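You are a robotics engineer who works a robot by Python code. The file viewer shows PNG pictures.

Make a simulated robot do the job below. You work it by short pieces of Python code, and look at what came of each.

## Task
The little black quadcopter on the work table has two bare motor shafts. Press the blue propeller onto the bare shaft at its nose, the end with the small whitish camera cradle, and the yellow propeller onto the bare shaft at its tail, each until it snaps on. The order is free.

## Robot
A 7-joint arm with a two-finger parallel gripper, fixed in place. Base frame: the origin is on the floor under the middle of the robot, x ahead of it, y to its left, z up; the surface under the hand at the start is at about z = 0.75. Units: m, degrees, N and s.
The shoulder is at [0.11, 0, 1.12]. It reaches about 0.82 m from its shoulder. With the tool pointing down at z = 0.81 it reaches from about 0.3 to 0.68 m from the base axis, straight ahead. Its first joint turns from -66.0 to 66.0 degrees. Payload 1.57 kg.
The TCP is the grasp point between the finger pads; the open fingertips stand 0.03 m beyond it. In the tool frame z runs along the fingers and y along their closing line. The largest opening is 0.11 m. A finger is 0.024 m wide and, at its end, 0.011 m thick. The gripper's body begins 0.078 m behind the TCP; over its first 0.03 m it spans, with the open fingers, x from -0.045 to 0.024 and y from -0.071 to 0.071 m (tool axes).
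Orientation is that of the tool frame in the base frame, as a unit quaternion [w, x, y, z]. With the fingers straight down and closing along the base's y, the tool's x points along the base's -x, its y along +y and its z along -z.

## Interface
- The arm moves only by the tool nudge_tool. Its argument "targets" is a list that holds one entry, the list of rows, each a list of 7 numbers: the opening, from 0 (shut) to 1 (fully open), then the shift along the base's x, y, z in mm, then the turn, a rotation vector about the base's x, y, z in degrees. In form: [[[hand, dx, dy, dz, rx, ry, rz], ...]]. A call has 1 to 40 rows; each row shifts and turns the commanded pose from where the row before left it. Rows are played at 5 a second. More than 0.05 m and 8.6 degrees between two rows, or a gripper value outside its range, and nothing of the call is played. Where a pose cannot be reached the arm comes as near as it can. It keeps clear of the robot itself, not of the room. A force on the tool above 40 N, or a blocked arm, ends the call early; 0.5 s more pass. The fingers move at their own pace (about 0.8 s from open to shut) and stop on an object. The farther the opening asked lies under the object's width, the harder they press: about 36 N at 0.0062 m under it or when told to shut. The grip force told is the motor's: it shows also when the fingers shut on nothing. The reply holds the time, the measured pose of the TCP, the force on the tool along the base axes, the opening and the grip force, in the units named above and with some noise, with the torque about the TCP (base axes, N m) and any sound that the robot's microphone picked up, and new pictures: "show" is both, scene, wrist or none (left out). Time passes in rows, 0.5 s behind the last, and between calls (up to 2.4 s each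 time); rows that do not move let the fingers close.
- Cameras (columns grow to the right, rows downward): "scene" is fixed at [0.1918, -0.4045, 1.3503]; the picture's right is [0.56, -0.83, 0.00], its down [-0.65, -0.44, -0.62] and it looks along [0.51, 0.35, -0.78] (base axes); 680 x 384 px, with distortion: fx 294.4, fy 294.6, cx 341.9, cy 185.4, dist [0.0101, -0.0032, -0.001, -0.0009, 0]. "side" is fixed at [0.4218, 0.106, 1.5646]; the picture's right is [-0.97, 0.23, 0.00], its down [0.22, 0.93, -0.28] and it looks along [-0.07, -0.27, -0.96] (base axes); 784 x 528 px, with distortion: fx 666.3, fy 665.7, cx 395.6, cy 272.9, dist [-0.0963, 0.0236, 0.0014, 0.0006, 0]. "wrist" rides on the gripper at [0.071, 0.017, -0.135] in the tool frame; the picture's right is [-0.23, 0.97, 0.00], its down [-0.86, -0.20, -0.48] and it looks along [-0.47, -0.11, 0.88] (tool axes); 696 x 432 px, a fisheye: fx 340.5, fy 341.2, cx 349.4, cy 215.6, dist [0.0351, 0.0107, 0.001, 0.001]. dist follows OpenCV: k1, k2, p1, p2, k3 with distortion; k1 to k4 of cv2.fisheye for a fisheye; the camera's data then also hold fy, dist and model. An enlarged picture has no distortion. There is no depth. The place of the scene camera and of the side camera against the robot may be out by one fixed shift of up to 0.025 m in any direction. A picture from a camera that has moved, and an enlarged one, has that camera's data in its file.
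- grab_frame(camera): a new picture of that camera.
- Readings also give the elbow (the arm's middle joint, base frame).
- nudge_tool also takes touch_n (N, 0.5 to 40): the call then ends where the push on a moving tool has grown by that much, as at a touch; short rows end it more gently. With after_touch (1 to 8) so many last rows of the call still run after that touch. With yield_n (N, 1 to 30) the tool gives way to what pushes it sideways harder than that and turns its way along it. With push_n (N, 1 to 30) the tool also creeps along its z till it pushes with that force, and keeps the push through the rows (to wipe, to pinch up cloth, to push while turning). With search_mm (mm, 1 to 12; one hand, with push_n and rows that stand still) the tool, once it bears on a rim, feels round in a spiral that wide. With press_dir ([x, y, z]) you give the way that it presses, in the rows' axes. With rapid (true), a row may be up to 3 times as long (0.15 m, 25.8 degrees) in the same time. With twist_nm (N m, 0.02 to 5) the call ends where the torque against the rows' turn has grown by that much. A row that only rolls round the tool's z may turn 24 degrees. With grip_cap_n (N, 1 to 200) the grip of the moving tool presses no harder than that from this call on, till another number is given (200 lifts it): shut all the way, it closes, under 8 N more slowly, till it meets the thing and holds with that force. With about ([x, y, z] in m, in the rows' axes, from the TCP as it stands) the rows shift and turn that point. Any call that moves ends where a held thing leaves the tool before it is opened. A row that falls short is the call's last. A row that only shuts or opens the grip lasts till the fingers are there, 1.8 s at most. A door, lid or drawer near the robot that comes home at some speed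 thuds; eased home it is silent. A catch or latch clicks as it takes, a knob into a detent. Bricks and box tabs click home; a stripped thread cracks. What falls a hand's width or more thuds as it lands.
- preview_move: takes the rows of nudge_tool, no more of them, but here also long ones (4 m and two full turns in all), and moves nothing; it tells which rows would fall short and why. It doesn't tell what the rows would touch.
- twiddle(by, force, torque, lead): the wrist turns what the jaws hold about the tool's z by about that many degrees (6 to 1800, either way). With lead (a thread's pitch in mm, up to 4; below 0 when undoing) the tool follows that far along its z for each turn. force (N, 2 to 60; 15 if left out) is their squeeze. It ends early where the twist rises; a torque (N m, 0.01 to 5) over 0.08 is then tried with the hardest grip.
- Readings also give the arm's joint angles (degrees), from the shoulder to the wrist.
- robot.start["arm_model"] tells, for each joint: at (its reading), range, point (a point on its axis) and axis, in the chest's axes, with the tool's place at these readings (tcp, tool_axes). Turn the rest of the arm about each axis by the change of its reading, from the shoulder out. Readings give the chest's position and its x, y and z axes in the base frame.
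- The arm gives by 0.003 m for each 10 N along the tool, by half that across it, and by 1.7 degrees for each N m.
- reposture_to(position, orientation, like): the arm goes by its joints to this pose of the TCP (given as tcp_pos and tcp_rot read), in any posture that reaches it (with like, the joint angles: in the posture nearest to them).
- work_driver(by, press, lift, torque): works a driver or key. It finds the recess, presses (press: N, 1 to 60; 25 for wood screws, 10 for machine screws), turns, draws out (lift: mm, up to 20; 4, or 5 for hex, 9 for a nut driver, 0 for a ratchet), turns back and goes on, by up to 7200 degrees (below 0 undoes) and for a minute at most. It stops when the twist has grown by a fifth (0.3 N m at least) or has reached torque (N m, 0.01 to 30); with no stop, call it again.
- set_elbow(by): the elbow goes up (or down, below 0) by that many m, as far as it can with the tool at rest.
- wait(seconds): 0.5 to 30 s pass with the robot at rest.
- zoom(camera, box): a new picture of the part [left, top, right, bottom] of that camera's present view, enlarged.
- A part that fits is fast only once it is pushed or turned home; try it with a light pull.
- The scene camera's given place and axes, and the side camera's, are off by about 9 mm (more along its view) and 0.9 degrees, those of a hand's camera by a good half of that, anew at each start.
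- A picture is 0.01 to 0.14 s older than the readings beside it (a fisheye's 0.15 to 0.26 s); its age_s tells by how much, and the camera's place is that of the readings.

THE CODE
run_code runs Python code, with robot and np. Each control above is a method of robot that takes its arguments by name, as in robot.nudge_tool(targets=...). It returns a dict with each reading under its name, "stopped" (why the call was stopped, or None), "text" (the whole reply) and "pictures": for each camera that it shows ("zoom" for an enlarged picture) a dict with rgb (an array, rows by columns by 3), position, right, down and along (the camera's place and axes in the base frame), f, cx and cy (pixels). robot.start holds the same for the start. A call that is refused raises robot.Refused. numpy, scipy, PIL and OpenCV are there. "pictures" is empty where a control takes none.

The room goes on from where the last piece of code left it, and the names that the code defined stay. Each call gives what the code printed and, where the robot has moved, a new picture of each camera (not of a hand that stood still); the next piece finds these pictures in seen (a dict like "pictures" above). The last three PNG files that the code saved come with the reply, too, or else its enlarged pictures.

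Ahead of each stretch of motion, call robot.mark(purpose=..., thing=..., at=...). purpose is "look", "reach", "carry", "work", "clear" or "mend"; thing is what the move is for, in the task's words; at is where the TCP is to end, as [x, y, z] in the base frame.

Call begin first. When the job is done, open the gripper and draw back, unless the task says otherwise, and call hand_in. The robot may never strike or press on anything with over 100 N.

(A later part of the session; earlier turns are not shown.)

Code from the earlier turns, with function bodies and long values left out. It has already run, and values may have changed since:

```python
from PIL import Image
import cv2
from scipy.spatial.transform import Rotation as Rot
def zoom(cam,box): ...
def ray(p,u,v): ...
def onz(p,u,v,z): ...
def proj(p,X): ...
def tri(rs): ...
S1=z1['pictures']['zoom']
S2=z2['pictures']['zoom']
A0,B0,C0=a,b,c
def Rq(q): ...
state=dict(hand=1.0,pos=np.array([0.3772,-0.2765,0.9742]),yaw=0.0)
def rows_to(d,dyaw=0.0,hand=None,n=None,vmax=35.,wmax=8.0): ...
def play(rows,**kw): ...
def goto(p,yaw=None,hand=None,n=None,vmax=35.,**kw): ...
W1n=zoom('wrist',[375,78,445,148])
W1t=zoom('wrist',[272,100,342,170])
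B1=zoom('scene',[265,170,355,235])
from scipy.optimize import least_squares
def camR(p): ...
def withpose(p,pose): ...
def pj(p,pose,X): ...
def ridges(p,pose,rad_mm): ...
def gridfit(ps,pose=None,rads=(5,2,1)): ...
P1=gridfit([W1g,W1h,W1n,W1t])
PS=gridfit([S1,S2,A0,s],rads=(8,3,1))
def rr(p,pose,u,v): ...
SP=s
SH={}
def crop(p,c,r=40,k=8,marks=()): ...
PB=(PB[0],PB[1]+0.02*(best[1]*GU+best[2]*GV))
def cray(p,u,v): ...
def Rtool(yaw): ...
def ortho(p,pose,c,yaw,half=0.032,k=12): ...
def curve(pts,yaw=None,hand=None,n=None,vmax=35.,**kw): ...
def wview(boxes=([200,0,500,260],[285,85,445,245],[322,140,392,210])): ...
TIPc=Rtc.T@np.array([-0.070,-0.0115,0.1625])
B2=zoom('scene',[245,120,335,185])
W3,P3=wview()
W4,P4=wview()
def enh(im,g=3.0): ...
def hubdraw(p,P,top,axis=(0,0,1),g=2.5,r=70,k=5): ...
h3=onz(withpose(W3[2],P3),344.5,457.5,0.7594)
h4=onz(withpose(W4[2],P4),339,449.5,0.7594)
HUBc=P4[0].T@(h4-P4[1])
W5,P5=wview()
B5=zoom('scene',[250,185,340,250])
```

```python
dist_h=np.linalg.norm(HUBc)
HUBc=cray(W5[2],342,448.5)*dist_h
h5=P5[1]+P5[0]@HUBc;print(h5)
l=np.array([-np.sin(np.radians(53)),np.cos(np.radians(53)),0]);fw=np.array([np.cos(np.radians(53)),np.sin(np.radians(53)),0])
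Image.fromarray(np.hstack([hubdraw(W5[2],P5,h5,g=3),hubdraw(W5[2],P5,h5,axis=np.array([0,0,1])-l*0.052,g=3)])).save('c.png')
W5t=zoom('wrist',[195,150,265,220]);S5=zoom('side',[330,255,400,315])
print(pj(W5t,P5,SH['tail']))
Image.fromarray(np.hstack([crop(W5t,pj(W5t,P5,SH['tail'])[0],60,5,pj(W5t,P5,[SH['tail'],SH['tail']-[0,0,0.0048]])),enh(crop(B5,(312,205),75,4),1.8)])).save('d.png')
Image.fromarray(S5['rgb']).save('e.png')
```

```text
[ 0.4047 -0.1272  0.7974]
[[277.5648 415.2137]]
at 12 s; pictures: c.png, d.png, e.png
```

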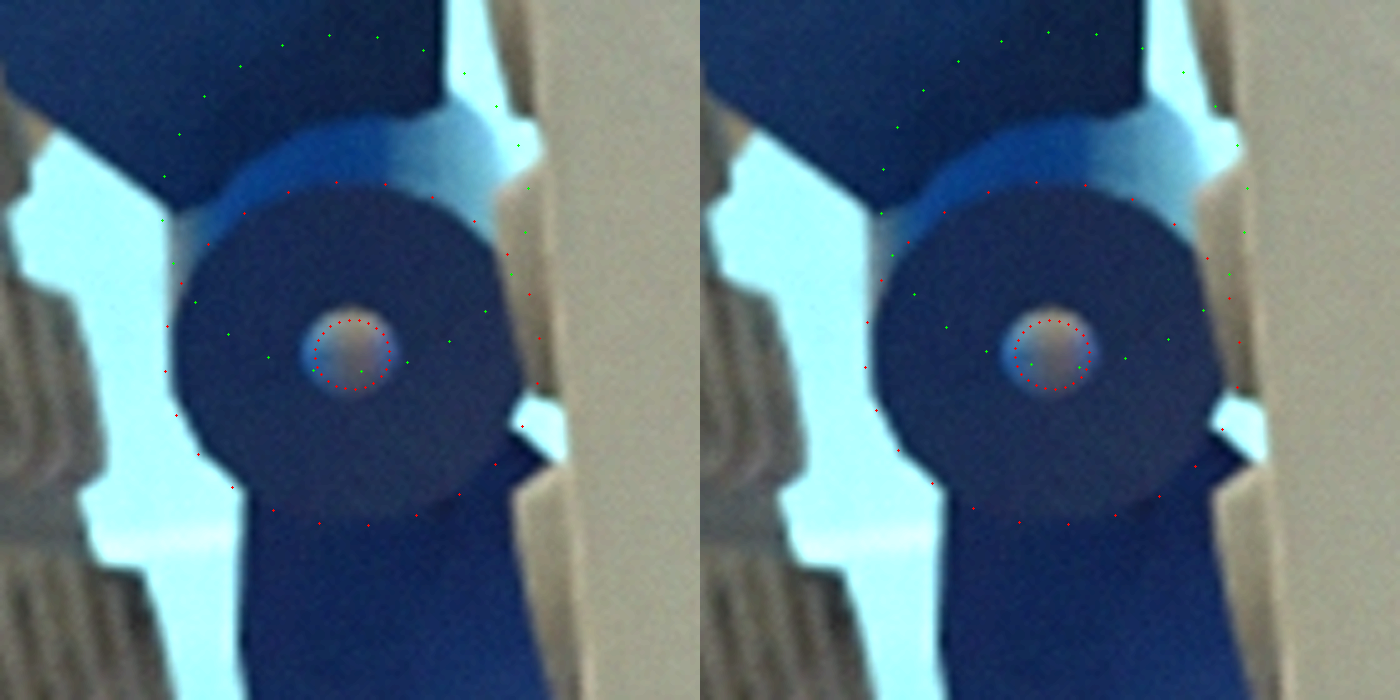

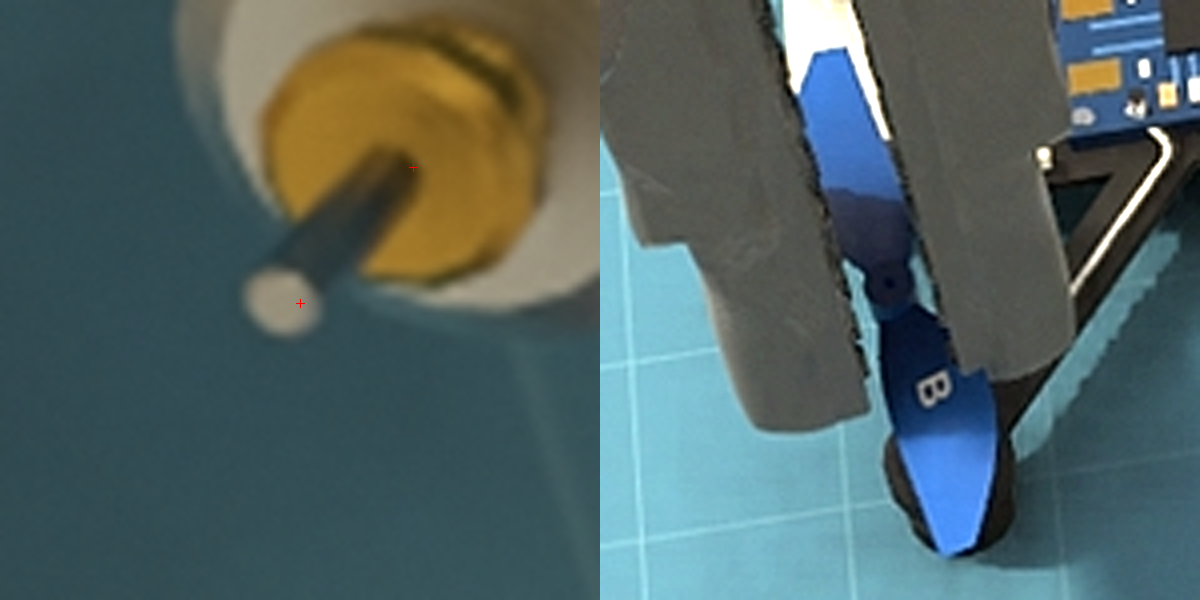

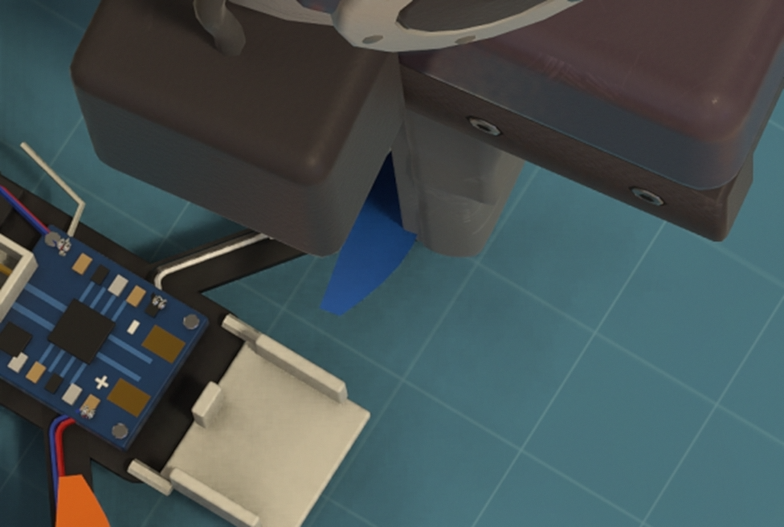

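```python
print(tri([rr(W1t,P1,333.7,415.5),rr(W5t,P5,274,415)]))
SH['tail']=tri([rr(W1t,P1,333.7,415.5),rr(W5t,P5,274,415)])[0]
SH['nose']=onz(withpose(W1n,P1),366,391,0.7849);print(SH)
def hubfind(p,guess):
    # small round hole in the hub: template from an earlier picture
    m=cv2.matchTemplate(p['rgb'][380:520,270:410].astype(np.float32),TPL,cv2.TM_CCOEFF_NORMED);_,q,_,loc=cv2.minMaxLoc(m)
    return np.array(loc)+[270,380]+TPLc,q
TPL=W5[2]['rgb'][448-30:448+31,342-30:342+31].astype(np.float32);TPLc=np.array([29.7,30.2])
def check(name,show=True):
    W,P=wview(); uv,q=hubfind(W[2],None); hub=P[1]+P[0]@(cray(W[2],*uv)*dist_h)
    e=(SH[name]+[0,0,0.005]-hub)*1000
    print('hub px',uv,round(q,2),'hub',hub,'to go mm',e)
    Image.fromarray(np.hstack([enh(W[2]['rgb'],1.8),cv2.resize(hubdraw(W[2],P,hub,g=3),(696,696))])).save('c.png')
    return W,P,e
e=(SH['nose']+[0,0,0.005]-h5);print(e)
r=goto(state['pos']+[e[0],e[1],e[2]+0.002],n=4)
W6,P6,e=check('nose')
```

```text
(array([ 0.4609, -0.1826,  0.7847]), [np.float64(2.9154862378510767e-05), np.float64(2.9154862378478326e-05)])
{'nose': array([ 0.4049, -0.1284,  0.7849]), 'tail': array([ 0.4609, -0.1826,  0.7847])}
[ 0.0002 -0.0012 -0.0075]
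time: 13.3
tcp_pos: [0.4091, -0.1315, 0.8143]
tcp_rot: [0.001, -0.44, 0.898, -0.001]
contact_force: [-0.4, 0.2, -0.4]
ft_torque: [-0.05, 0.01, 0.01]
width: 0.0071
gripper_force: 27.7
joint angles: [15.3, 53.9, -0.6, 127.5, -17.8, -1.5, -50.1]
elbow: [0.3876, -0.0738, 1.295]
joints allow a turn about the tool's z of: [310.0, -180.0]
chest position: [0.1096, -0.0002, 1.1204]
chest axes: [[1.0, 0.0, 0.0], [0.0, 1.0, 0.0], [0.0, 0.0, 1.0]]
stopped None cmd {'hand': 0.0, 'pos': array([ 0.4087, -0.1308,  0.8145]), 'yaw': np.float64(52.0)}
cam [ 0.3514 -0.176   0.9499] [-0.6292  0.7773 -0.001 ] [0.6823 0.5528 0.4785] [ 0.3725  0.3004 -0.8781]
n 525 med 0.136 pos [ 0.3523 -0.1761  0.9497] dpos mm [ 0.924  -0.0662 -0.2463] drot [ 0.1254 -0.0704  0.5316]
hub px [341.7 448.2] 0.99 hub [ 0.4044 -0.1285  0.7914] to go mm [ 0.4773  0.1106 -1.4883]
at 13 s; pictures: scene, wrist, side, c.png
```

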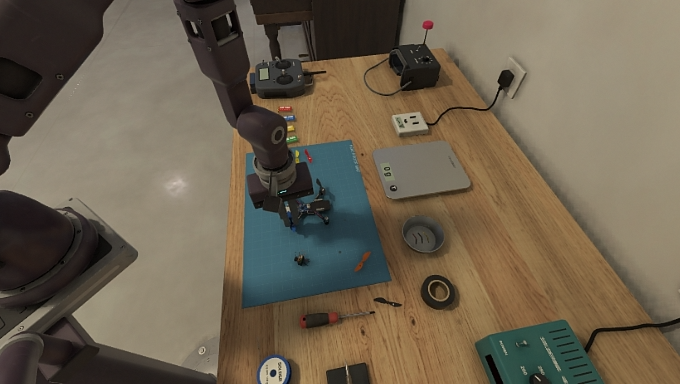

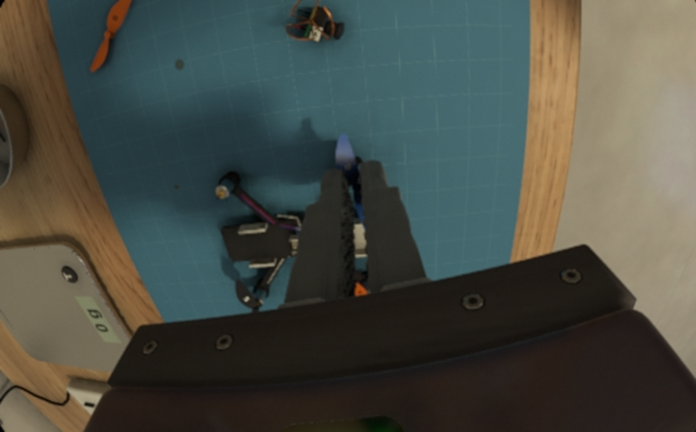

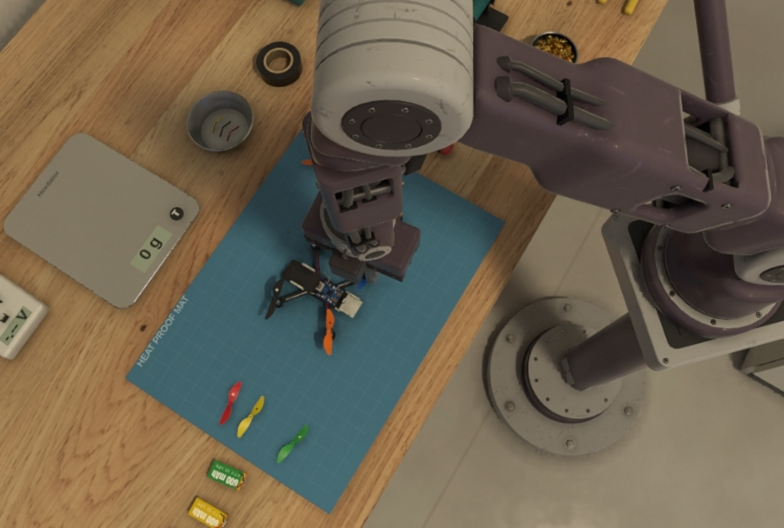

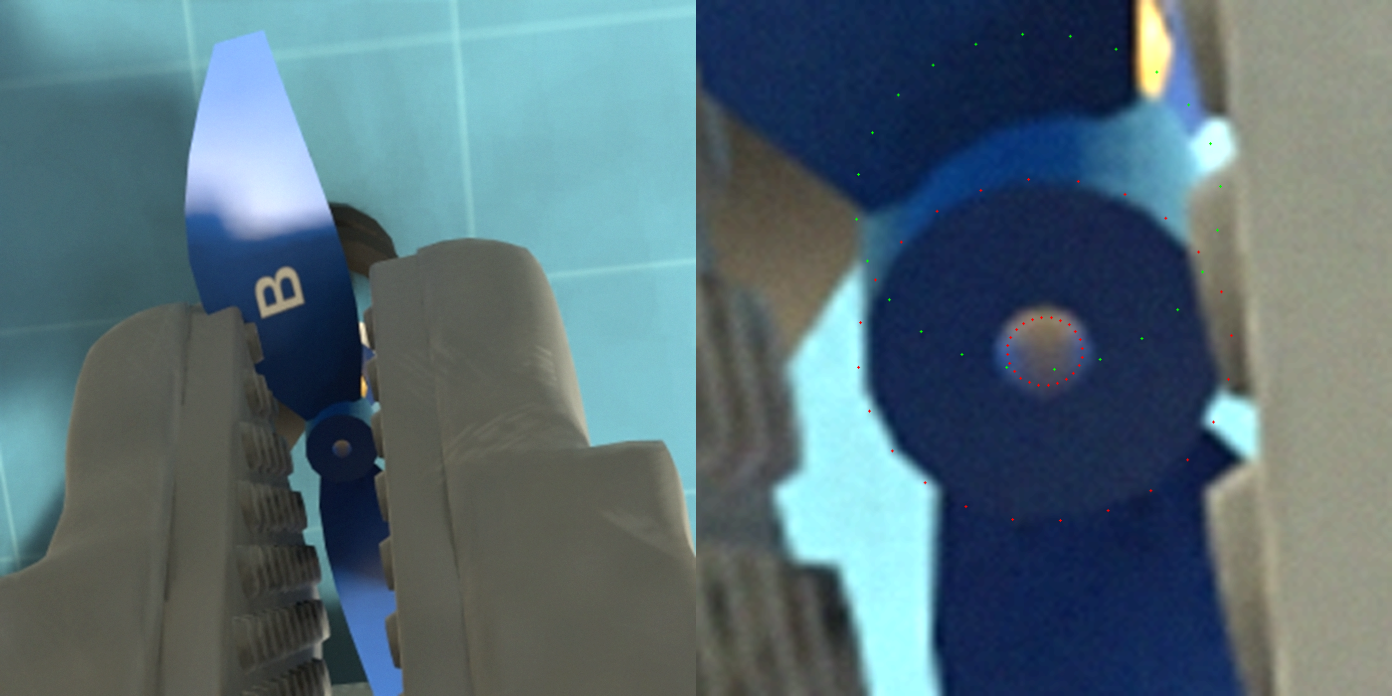

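```python
robot.mark(purpose='work',thing='blue propeller',at=[0.4092,-0.1307,0.808])
p_before=state['pos'].copy()
rows=[[0,0.5,0.1,-0.3,0,0,0],[0,0.05,0,-0.4,0,0,0]]+[[0,0,0,-0.5,0,0,0]]*8
r=play(rows,touch_n=2.5)
W7,P7,e=check('nose')
```

```text
time: 15.4
tcp_pos: [0.4101, -0.1306, 0.8135]
tcp_rot: [0.001, -0.44, 0.898, -0.001]
contact_force: [0.2, -0.3, 0.9]
ft_torque: [0.02, -0.04, -0.02]
width: 0.0071
gripper_force: 27.5
joint angles: [15.2, 54.2, -0.7, 127.3, -17.8, -1.7, -50.1]
elbow: [0.3864, -0.0763, 1.2936]
joints allow a turn about the tool's z of: [310.0, -180.0]
chest position: [0.1096, -0.0002, 1.1204]
chest axes: [[1.0, 0.0, 0.0], [0.0, 1.0, 0.0], [0.0, 0.0, 1.0]]
stopped in row 8: the force on the tool changed by as much as was asked; the commanded pose now lies on the row's line, as far along as the tool got
stopped stopped in row 8: the force on the tool changed by as much as was asked; the commanded pose now lies on the row's line, as far along as the tool got cmd {'hand': 0, 'pos': array([ 0.4092, -0.1307,  0.8098]), 'yaw': np.float64(52.0)}
cam [ 0.3534 -0.1767  0.9488] [-0.6306  0.7761  0.0006] [0.6813 0.5532 0.4793] [ 0.3718  0.3025 -0.8777]
n 514 med 0.15 pos [ 0.3532 -0.1767  0.9474] dpos mm [-0.1665  0.0228 -1.4227] drot [ 0.0246 -0.0966  0.4301]
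hub px [341.7 448.2] 0.98 hub [ 0.4054 -0.1291  0.7891] to go mm [-0.4653  0.7236  0.7777]
at 15 s; pictures: scene, wrist, side, c.png
```

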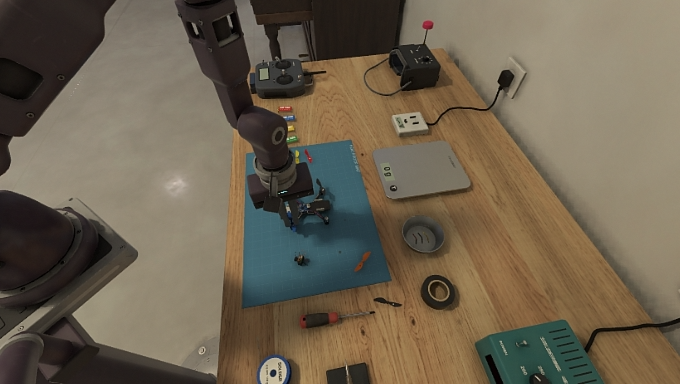

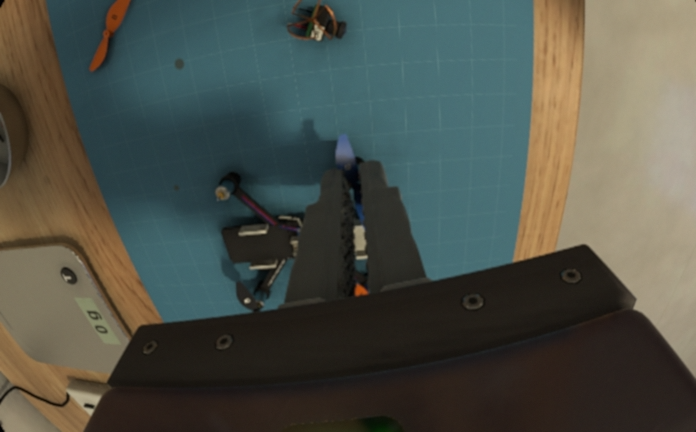

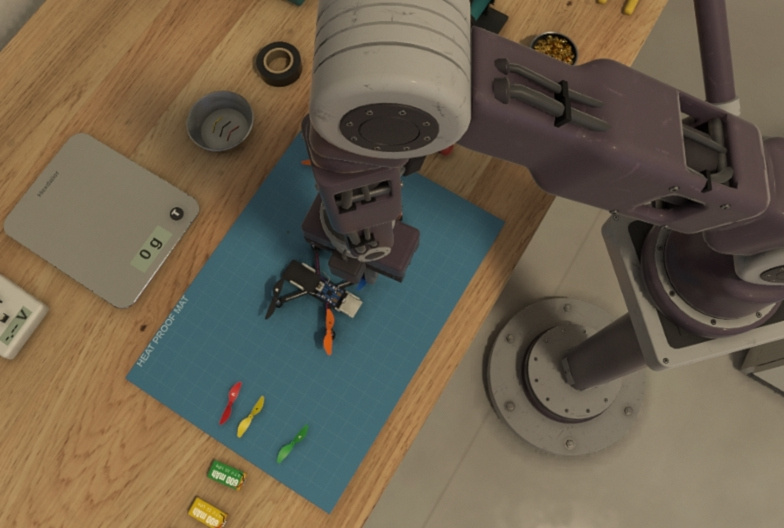

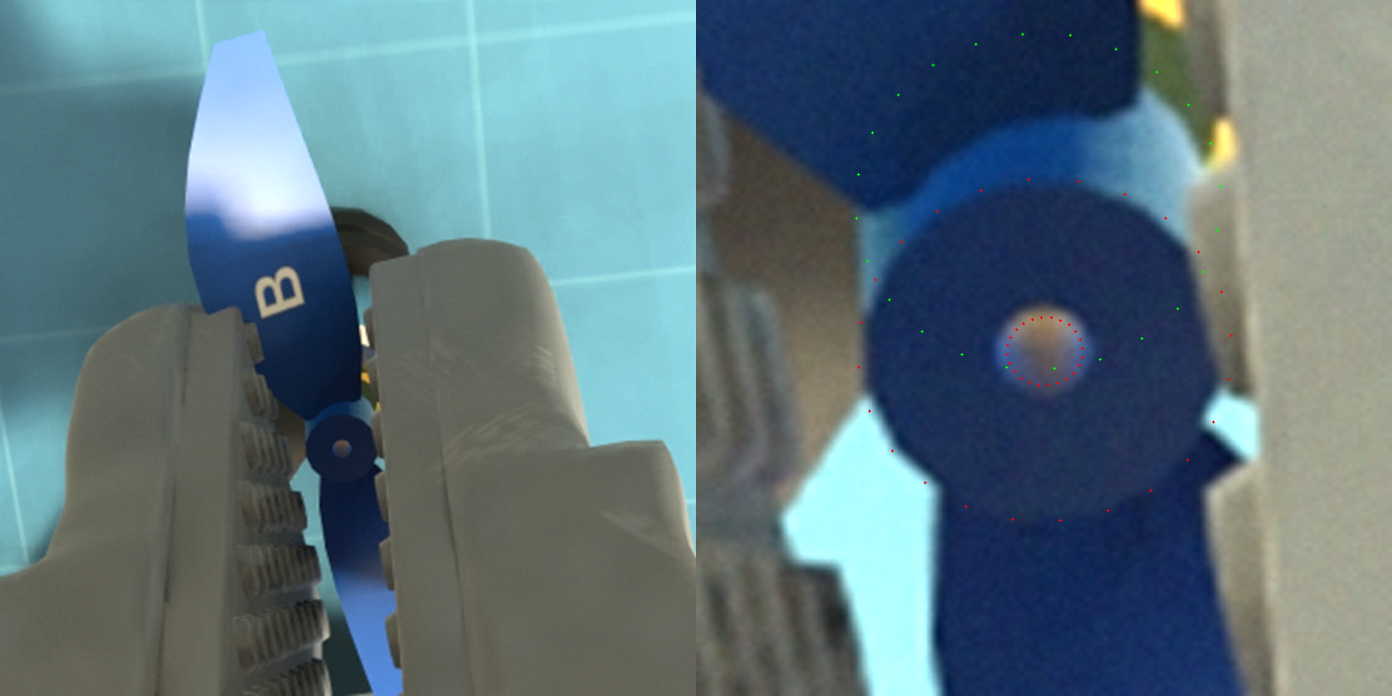

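```python
def shift(p,q,box):
    x0,y0,x1,y1=box
    a=cv2.cvtColor(p['rgb'],cv2.COLOR_RGB2GRAY).astype(np.float32);b=cv2.cvtColor(q['rgb'],cv2.COLOR_RGB2GRAY).astype(np.float32)
    M=np.array([[1,0,x0],[0,1,y0]],np.float32)
    c,M=cv2.findTransformECC(a[y0:y1,x0:x1],b,M,cv2.MOTION_TRANSLATION,(3,100,1e-6),None,5)
    return round(c,2),M[:,2]-[x0,y0]
S7=zoom('side',[330,255,400,315])
print(S7['f']/0.82/1000,'px/mm',shift(S5,S7,(180,310,380,520)),shift(S5,S7,(10,230,200,440)),shift(S5,S7,(150,240,240,310)))
B7=zoom('scene',[250,185,340,250]);print(shift(B5,B7,(505,180,550,240)),shift(B5,B7,(360,100,440,170)))
W7t=zoom('wrist',[195,150,265,220])
Image.fromarray(np.hstack([crop(W7t,pj(W7t,P7,SH['tail'])[0],60,5,pj(W7t,P7,[SH['tail'],SH['tail']-[0,0,0.0048]])),enh(crop(B7,(312,205),75,4),1.8)])).save('d.png')
def motordraw(p,P,c,r=130,k=3):
    cc=pj(p,P,c-[0,0,0.012])[0]; im=enh(crop(p,cc,r,k),2); u,v=np.round(cc); a=np.linspace(0,2*np.pi,60)
    for z,rad,col in ((0.780,0.002,(255,0,0)),(0.7775,0.00425,(0,255,0)),(0.766,0.006,(255,255,0)),(0.7849,0.0005,(255,255,255))):
        for q in pj(p,P,np.c_[c[0]+rad*np.cos(a),c[1]+rad*np.sin(a),z+0*a]):
            cv2.circle(im,(int(round((q[0]-u+r+0.5)*k-0.5)),int(round((q[1]-v+r+0.5)*k-0.5))),1,col,-1)
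    return im
Image.fromarray(np.hstack([motordraw(W1n,P1,SH['nose'],k=2),motordraw(W6[2],P6,SH['nose'],k=2),motordraw(W7[2],P7,SH['nose'],k=2)])).save('e.png')
```

```text
7.125121951219513 px/mm (1.0, array([-0.0067,  0.0709])) (1.0, array([0.0285, 0.0015])) (1.0, array([0.0559, 0.0451]))
(1.0, array([ 0.029 , -0.0306])) (0.99, array([ 0.0023, -0.0363]))
at 15 s; pictures: d.png, e.png
```

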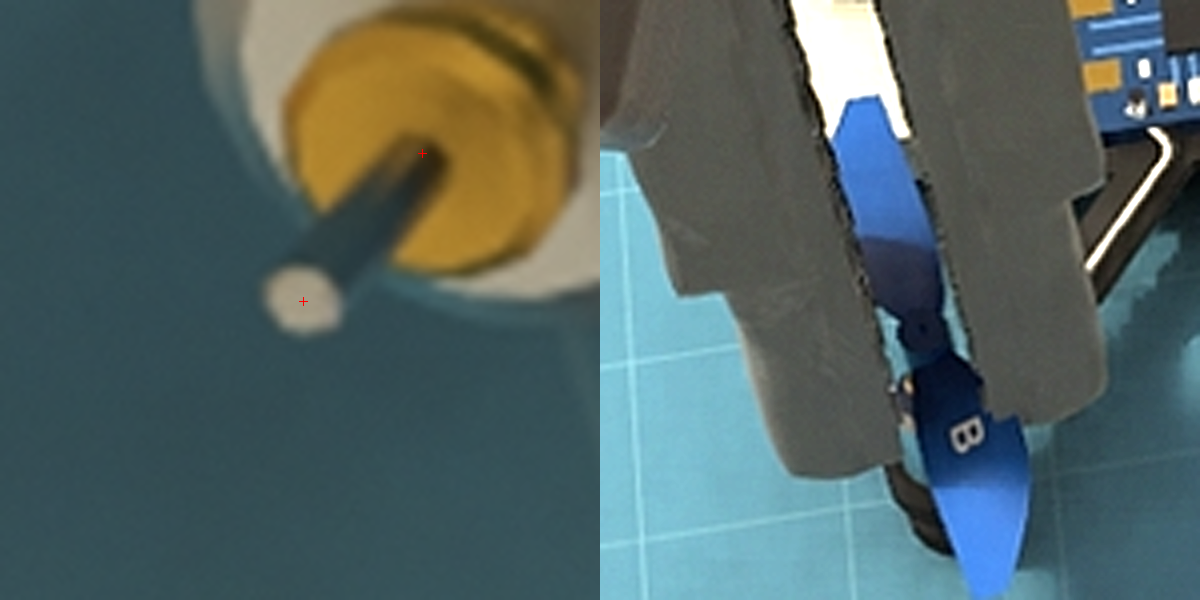

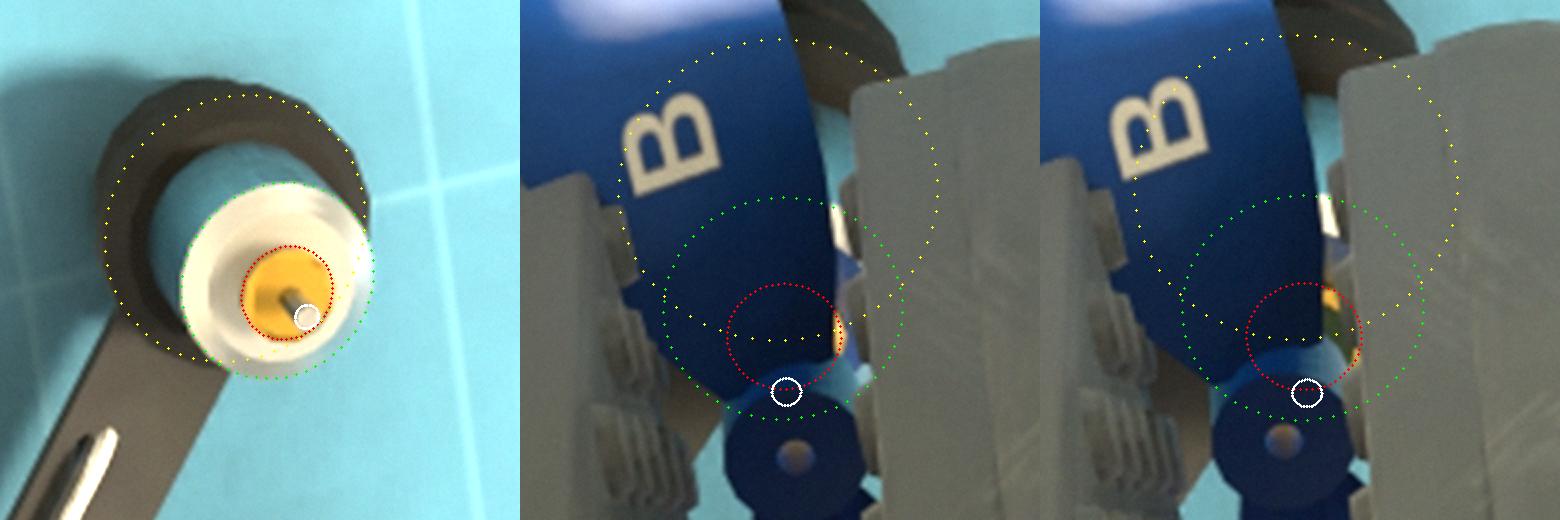

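```python
state['pos']=np.array([0.4092,-0.1307,0.8122])
r=play([[0,-0.2,0.4,0.1,0,0,0],[0,-0.2,0.4,0,0,0,0],[0,0,0,-0.2,0,0,0]])
W8,P8,e=check('nose')
```

```text
time: 16.1
tcp_pos: [0.4083, -0.1293, 0.814]
tcp_rot: [0.001, -0.44, 0.898, -0.001]
contact_force: [0.5, -0.6, -0.2]
ft_torque: [0.02, 0.01, 0.02]
width: 0.0071
gripper_force: 28.1
joint angles: [15.0, 54.2, -0.8, 127.5, -17.6, -1.9, -50.0]
elbow: [0.3873, -0.076, 1.2978]
joints allow a turn about the tool's z of: [310.0, -180.0]
chest position: [0.1096, -0.0002, 1.1204]
chest axes: [[1.0, 0.0, 0.0], [0.0, 1.0, 0.0], [0.0, 0.0, 1.0]]
stopped None cmd {'hand': 0, 'pos': array([ 0.4088, -0.1299,  0.8121]), 'yaw': np.float64(52.0)}
cam [ 0.3517 -0.175   0.9493] [-0.6312  0.7756 -0.0017] [0.6807 0.555  0.4782] [ 0.3718  0.3007 -0.8782]
n 510 med 0.141 pos [ 0.3526 -0.176   0.9475] dpos mm [ 0.9142 -1.0275 -1.8108] drot [ 0.1511 -0.1238  0.3593]
hub px [341.7 448.2] 0.99 hub [ 0.4049 -0.1285  0.7893] to go mm [-0.0053  0.1395  0.633 ]
at 16 s; pictures: scene, wrist, side, c.png
```

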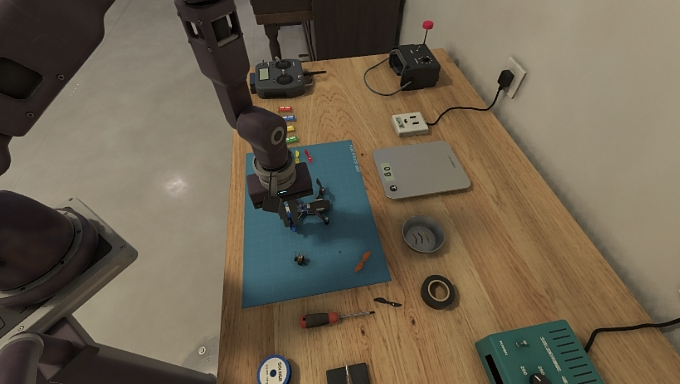

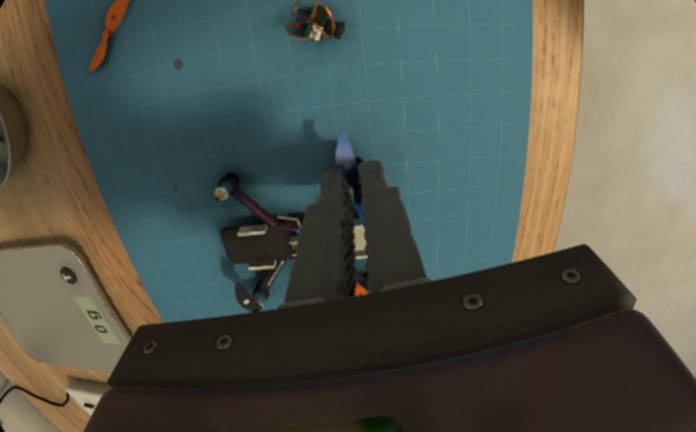

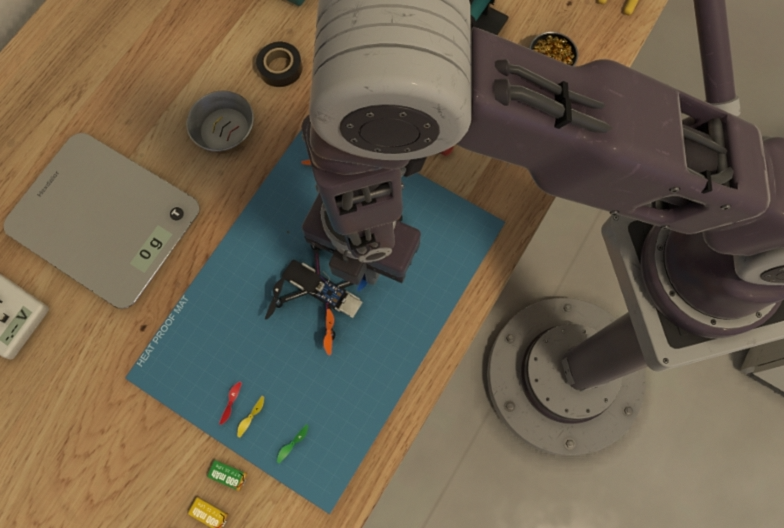

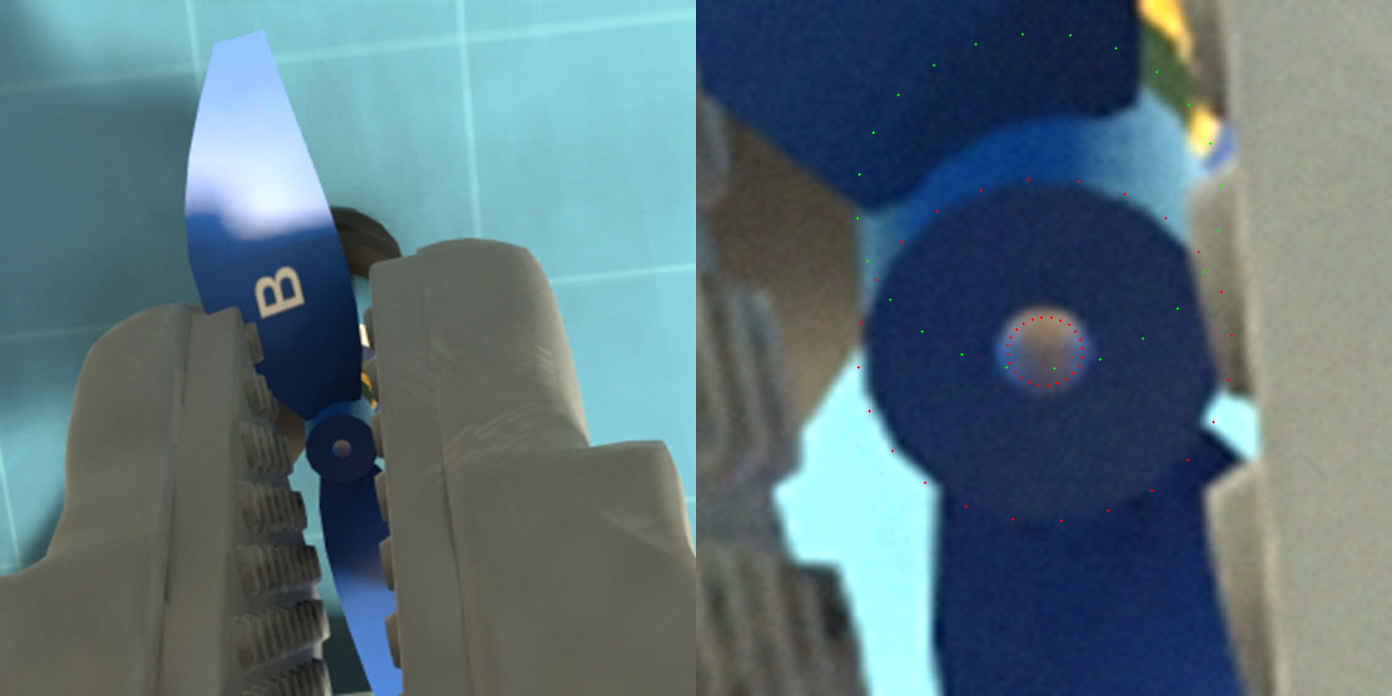

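```python
r=play([[0,0.05,0.2,-0.4,0,0,0]]+[[0,0,0,-0.6,0,0,0]]*13,touch_n=10)
W9,P9,e=check('nose')
S9=zoom('side',[330,255,400,315]);print(shift(S5,S9,(180,310,380,520)),shift(S5,S9,(150,240,240,310)))
```

```text
time: 19.2
tcp_pos: [0.4092, -0.1298, 0.8111]
tcp_rot: [0.0, -0.44, 0.898, -0.001]
contact_force: [-0.6, -0.6, 1.2]
ft_torque: [-0.04, 0.0, 0.0]
width: 0.0071
gripper_force: 27.3
joint angles: [14.8, 54.9, -0.9, 127.1, -17.6, -2.2, -49.9]
elbow: [0.3908, -0.0759, 1.2897]
joints allow a turn about the tool's z of: [310.0, -180.0]
chest position: [0.1096, -0.0002, 1.1204]
chest axes: [[1.0, 0.0, 0.0], [0.0, 1.0, 0.0], [0.0, 0.0, 1.0]]
heard: snap
stopped in row 13: the force on the tool changed by as much as was asked; the commanded pose now lies on the row's line, as far along as the tool got
stopped stopped in row 13: the force on the tool changed by as much as was asked; the commanded pose now lies on the row's line, as far along as the tool got cmd {'hand': 0, 'pos': array([ 0.4088, -0.1297,  0.8039]), 'yaw': np.float64(52.0)}
cam [ 0.3525 -0.1751  0.9457] [-0.6296  0.7769 -0.0004] [0.6823 0.5532 0.4781] [ 0.3716  0.3007 -0.8783]
n 504 med 0.171 pos [ 0.3533 -0.1755  0.9437] dpos mm [ 0.8029 -0.3612 -2.03  ] drot [ 0.0674 -0.0513  0.4933]
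hub px [341.7 449.2] 0.94 hub [ 0.4053 -0.128   0.7853] to go mm [-0.379  -0.3885  4.5673]
(1.0, array([-5.588 ,  0.0209])) (0.98, array([-5.3955,  1.141 ]))
at 19 s; pictures: scene, wrist, side, c.png
```

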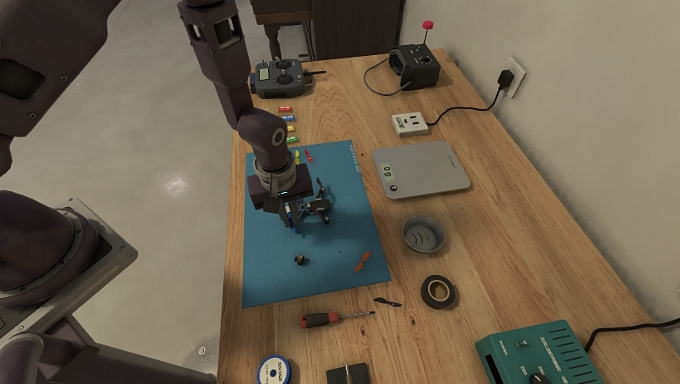

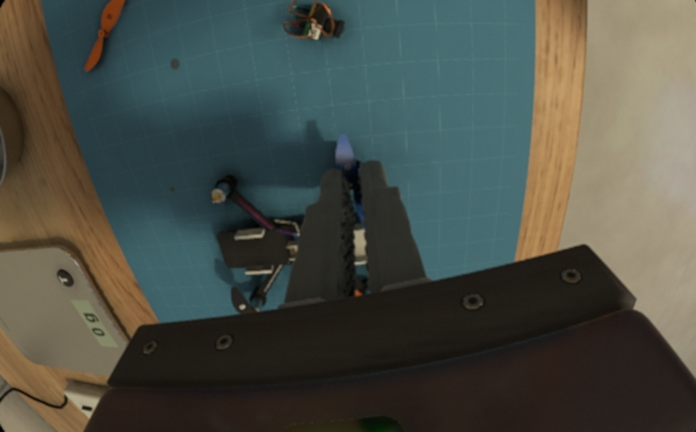

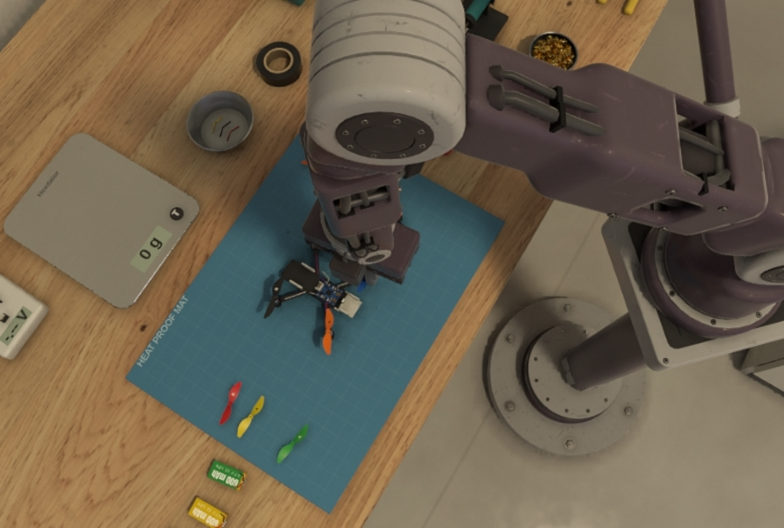

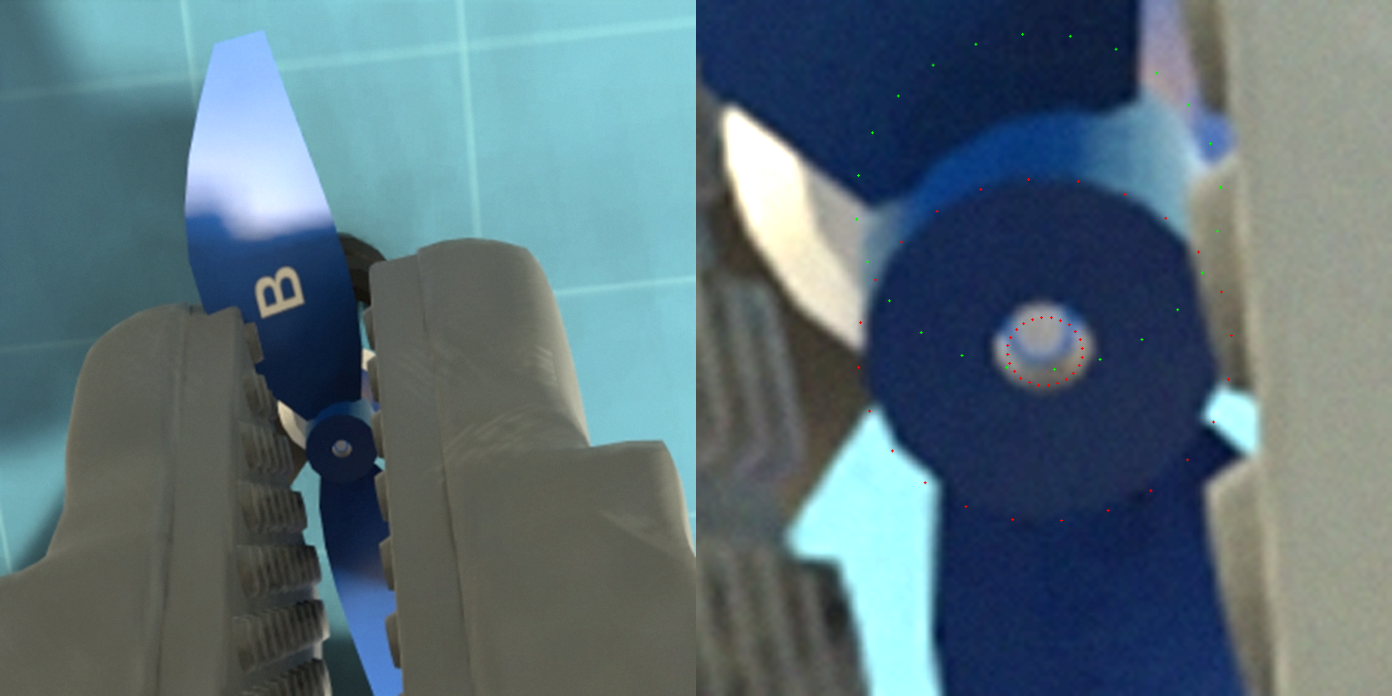

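```python
state['pos']=np.array([0.4088,-0.1297,0.8083])
r=play([[0,0,0,1.0,0,0,0],[0,0,0,1.2,0,0,0]])
W10,P10,e=check('nose')
S10=zoom('side',[330,255,400,315]);print(shift(S9,S10,(180,310,380,520)),shift(S9,S10,(150,240,240,310)))
```

```text
time: 20.0
tcp_pos: [0.4088, -0.1297, 0.8101]
tcp_rot: [0.001, -0.44, 0.898, -0.001]
contact_force: [0.0, -0.2, 0.2]
ft_torque: [0.0, 0.03, -0.04]
width: 0.0071
gripper_force: 28.2
joint angles: [14.9, 54.6, -0.8, 127.3, -17.7, -2.0, -50.0]
elbow: [0.3905, -0.0745, 1.2913]
joints allow a turn about the tool's z of: [310.0, -180.0]
chest position: [0.1096, -0.0002, 1.1204]
chest axes: [[1.0, 0.0, 0.0], [0.0, 1.0, 0.0], [0.0, 0.0, 1.0]]
stopped None cmd {'hand': 0, 'pos': array([ 0.4088, -0.1297,  0.8105]), 'yaw': np.float64(52.0)}
cam [ 0.3519 -0.176   0.9471] [-0.6309  0.7758 -0.0014] [0.6806 0.5544 0.479 ] [ 0.3724  0.3013 -0.8778]
n 484 med 0.135 pos [ 0.353  -0.1755  0.9453] dpos mm [ 1.1456  0.5327 -1.787 ] drot [ 0.1146 -0.0217  0.4115]
hub px [341.7 448.2] 0.95 hub [ 0.4051 -0.1279  0.787 ] to go mm [-0.2108 -0.4961  2.8609]
Traceback (most recent call last):
  File "code25", line 5, in <module>
    S10=zoom('side',[330,255,400,315]);print(shift(S9,S10,(180,310,380,520)),shift(S9,S10,(150,240,240,310)))
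                                             ~~~~~^^^^^^^^^^^^^^^^^^^^^^^^^^
  File "code22", line 6, in shift
    c,M=cv2.findTransformECC(a[y0:y1,x0:x1],b,M,cv2.MOTION_TRANSLATION,(3,100,1e-6),None,5)
        ~~~~~~~~~~~~~~~~~~~~^^^^^^^^^^^^^^^^^^^^^^^^^^^^^^^^^^^^^^^^^^^^^^^^^^^^^^^^^^^^^^^
cv2.error: OpenCV(4.12.0) /io/opencv/modules/video/src/ecc.cpp:589: error: (-7:Iterations do not converge) The algorithm stopped before its convergence. The correlation is going to be minimized. Images may be uncorrelated or non-overlapped in function 'findTransformECC'
at 20 s; pictures: scene, wrist, side, c.png
```

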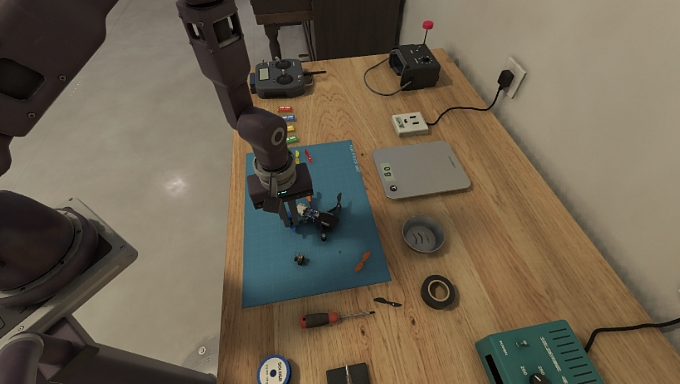

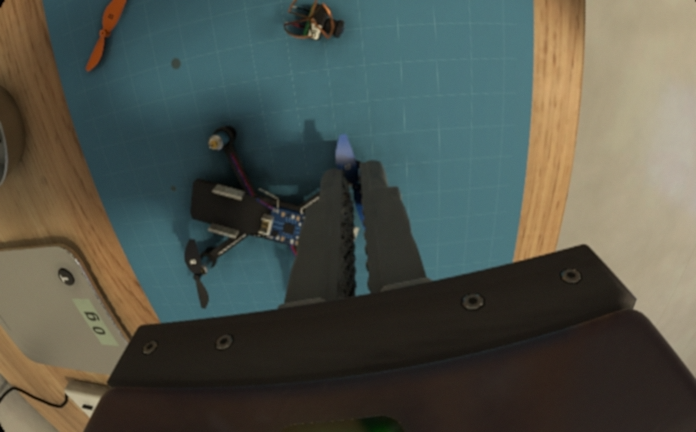

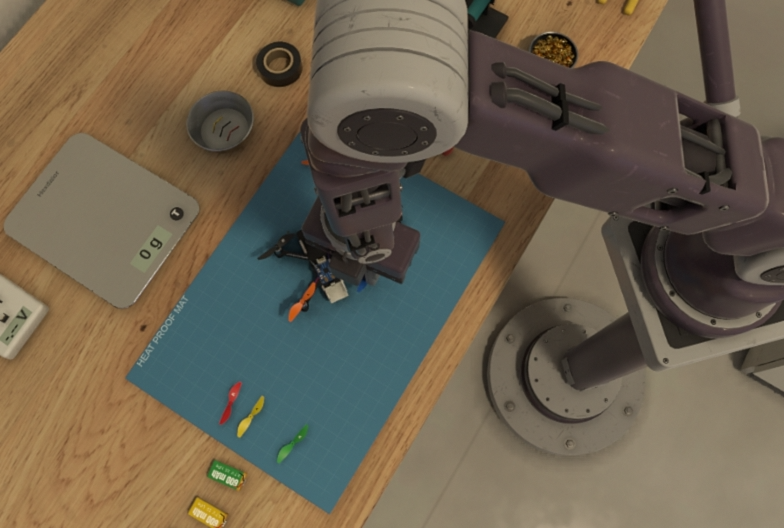

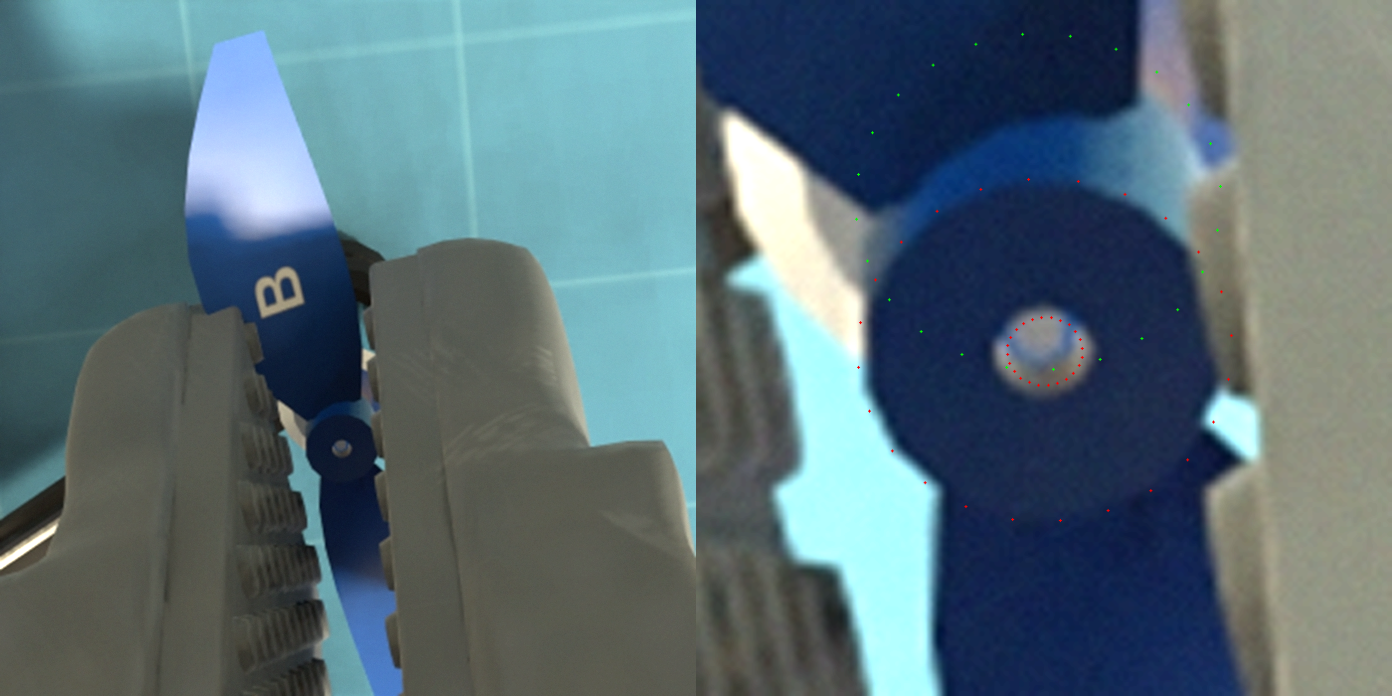

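```python
g=robot.grab_frame(camera='wrist')
Wq=zoom('wrist',[160,70,400,310]);Sq=zoom('side',[240,200,400,340]);Bq=zoom('scene',[265,180,365,255])
print(g.get('time'))
```

```text
None
at 20 s; pictures: 080_zoom.png, 081_zoom.png, 082_zoom.png
```

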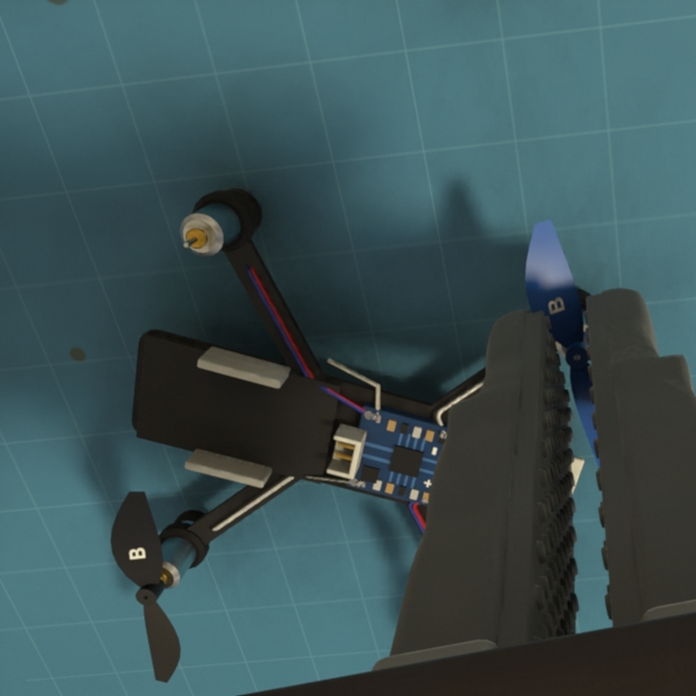

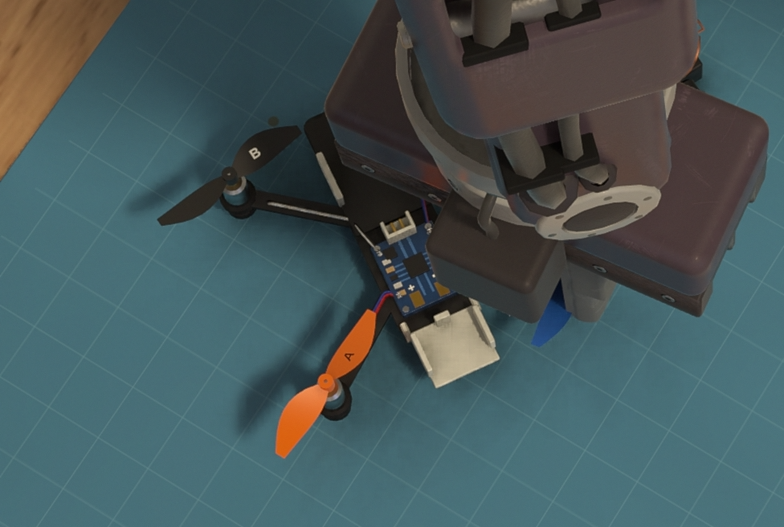

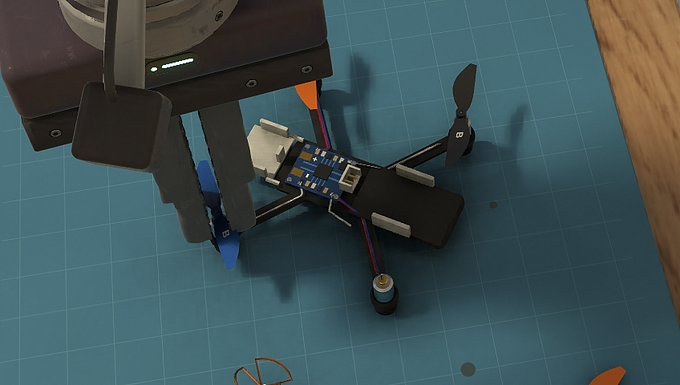

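```python
Pq=gridfit([Wq]+W10,pose=P10,rads=(2,1))
PB=gridfit([B0,B1,B2,B5,Bq],pose=PB,rads=(3,2,1))
PS=gridfit([S1,S2,A0,SP,Sq],pose=PS,rads=(2,1))
blk0=onz(withpose(S1,PS),222,276,0.7856);org0=onz(withpose(S1,PS),426.5,400,0.7856)
print('orig',blk0,org0,SH)
blk=tri([rr(Sq,PS,229.3,175),rr(Wq,Pq,145,596),rr(Bq,PB,461,112)]);print(blk)
tl=tri([rr(Wq,Pq,185.7,245),rr(Bq,PB,382,274)]);print(tl)
hubn=Pq[1]+Pq[0]@HUBc
def ang(v): return np.degrees(np.arctan2(v[1],v[0]))
print(ang(blk[0]-hubn)-ang(blk0-SH['nose']),ang(blk0-SH['nose']))
n0=SH['nose']+[0,0,0.0006]
def f(x):
    T=lambda X: Rot.from_rotvec([x[0],x[1],0]).apply(Rot.from_euler('z',x[2]).apply(X-n0))+x[3:]
    return np.r_[(pj(Sq,PS,T(blk0))[0]-[229.3,175])/3,(pj(Wq,Pq,T(blk0))[0]-[145,596])/5,(pj(Sq,PS,T(org0))[0]-[326.3,381.5])/3,(pj(Wq,Pq,T(SH['tail']))[0]-[185.7,245])/5,(x[3:]-hubn)*1000]
sol=least_squares(f,np.r_[0,0,-0.45,hubn],x_scale=0.001);print(np.degrees(sol.x[:3]),sol.x[3:],sol.fun)
```

```text
n 721 med 0.137 pos [ 0.3532 -0.1755  0.9453] dpos mm [ 1.2509  0.4896 -1.7813] drot [0.1227 0.0181 0.4123]
n 2095 med 0.089 pos [ 0.201  -0.4166  1.3491] dpos mm [  9.2397 -12.1343  -1.2393] drot [-0.1027  0.8701  1.3203]
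n 1338 med 0.15 pos [0.4222 0.0972 1.5603] dpos mm [ 0.387  -8.7687 -4.3262] drot [0.1893 0.0052 0.6053]
orig [ 0.5207 -0.1206  0.7856] [ 0.4648 -0.0665  0.7856] {'nose': array([ 0.4049, -0.1284,  0.7849]), 'tail': array([ 0.4609, -0.1826,  0.7847])}
(array([ 0.5066, -0.1781,  0.7934]), [np.float64(0.0038481001454699674), np.float64(0.01100294220278804), np.float64(0.007907451976259944)])
(array([ 0.4302, -0.2012,  0.7826]), [np.float64(0.005889601963110646), np.float64(0.005889601963110428)])
-30.157353272260487 3.8375216443616007
[-20.8573   2.3491 -31.9737] [ 0.4034 -0.1253  0.7858] [-0.5674  2.2184 -9.805  -2.2151  4.0964  5.0865 -0.8854  0.3603 -1.6786
  2.585  -1.2298]
at 20 s; pictures: none, as the robot has not moved
```

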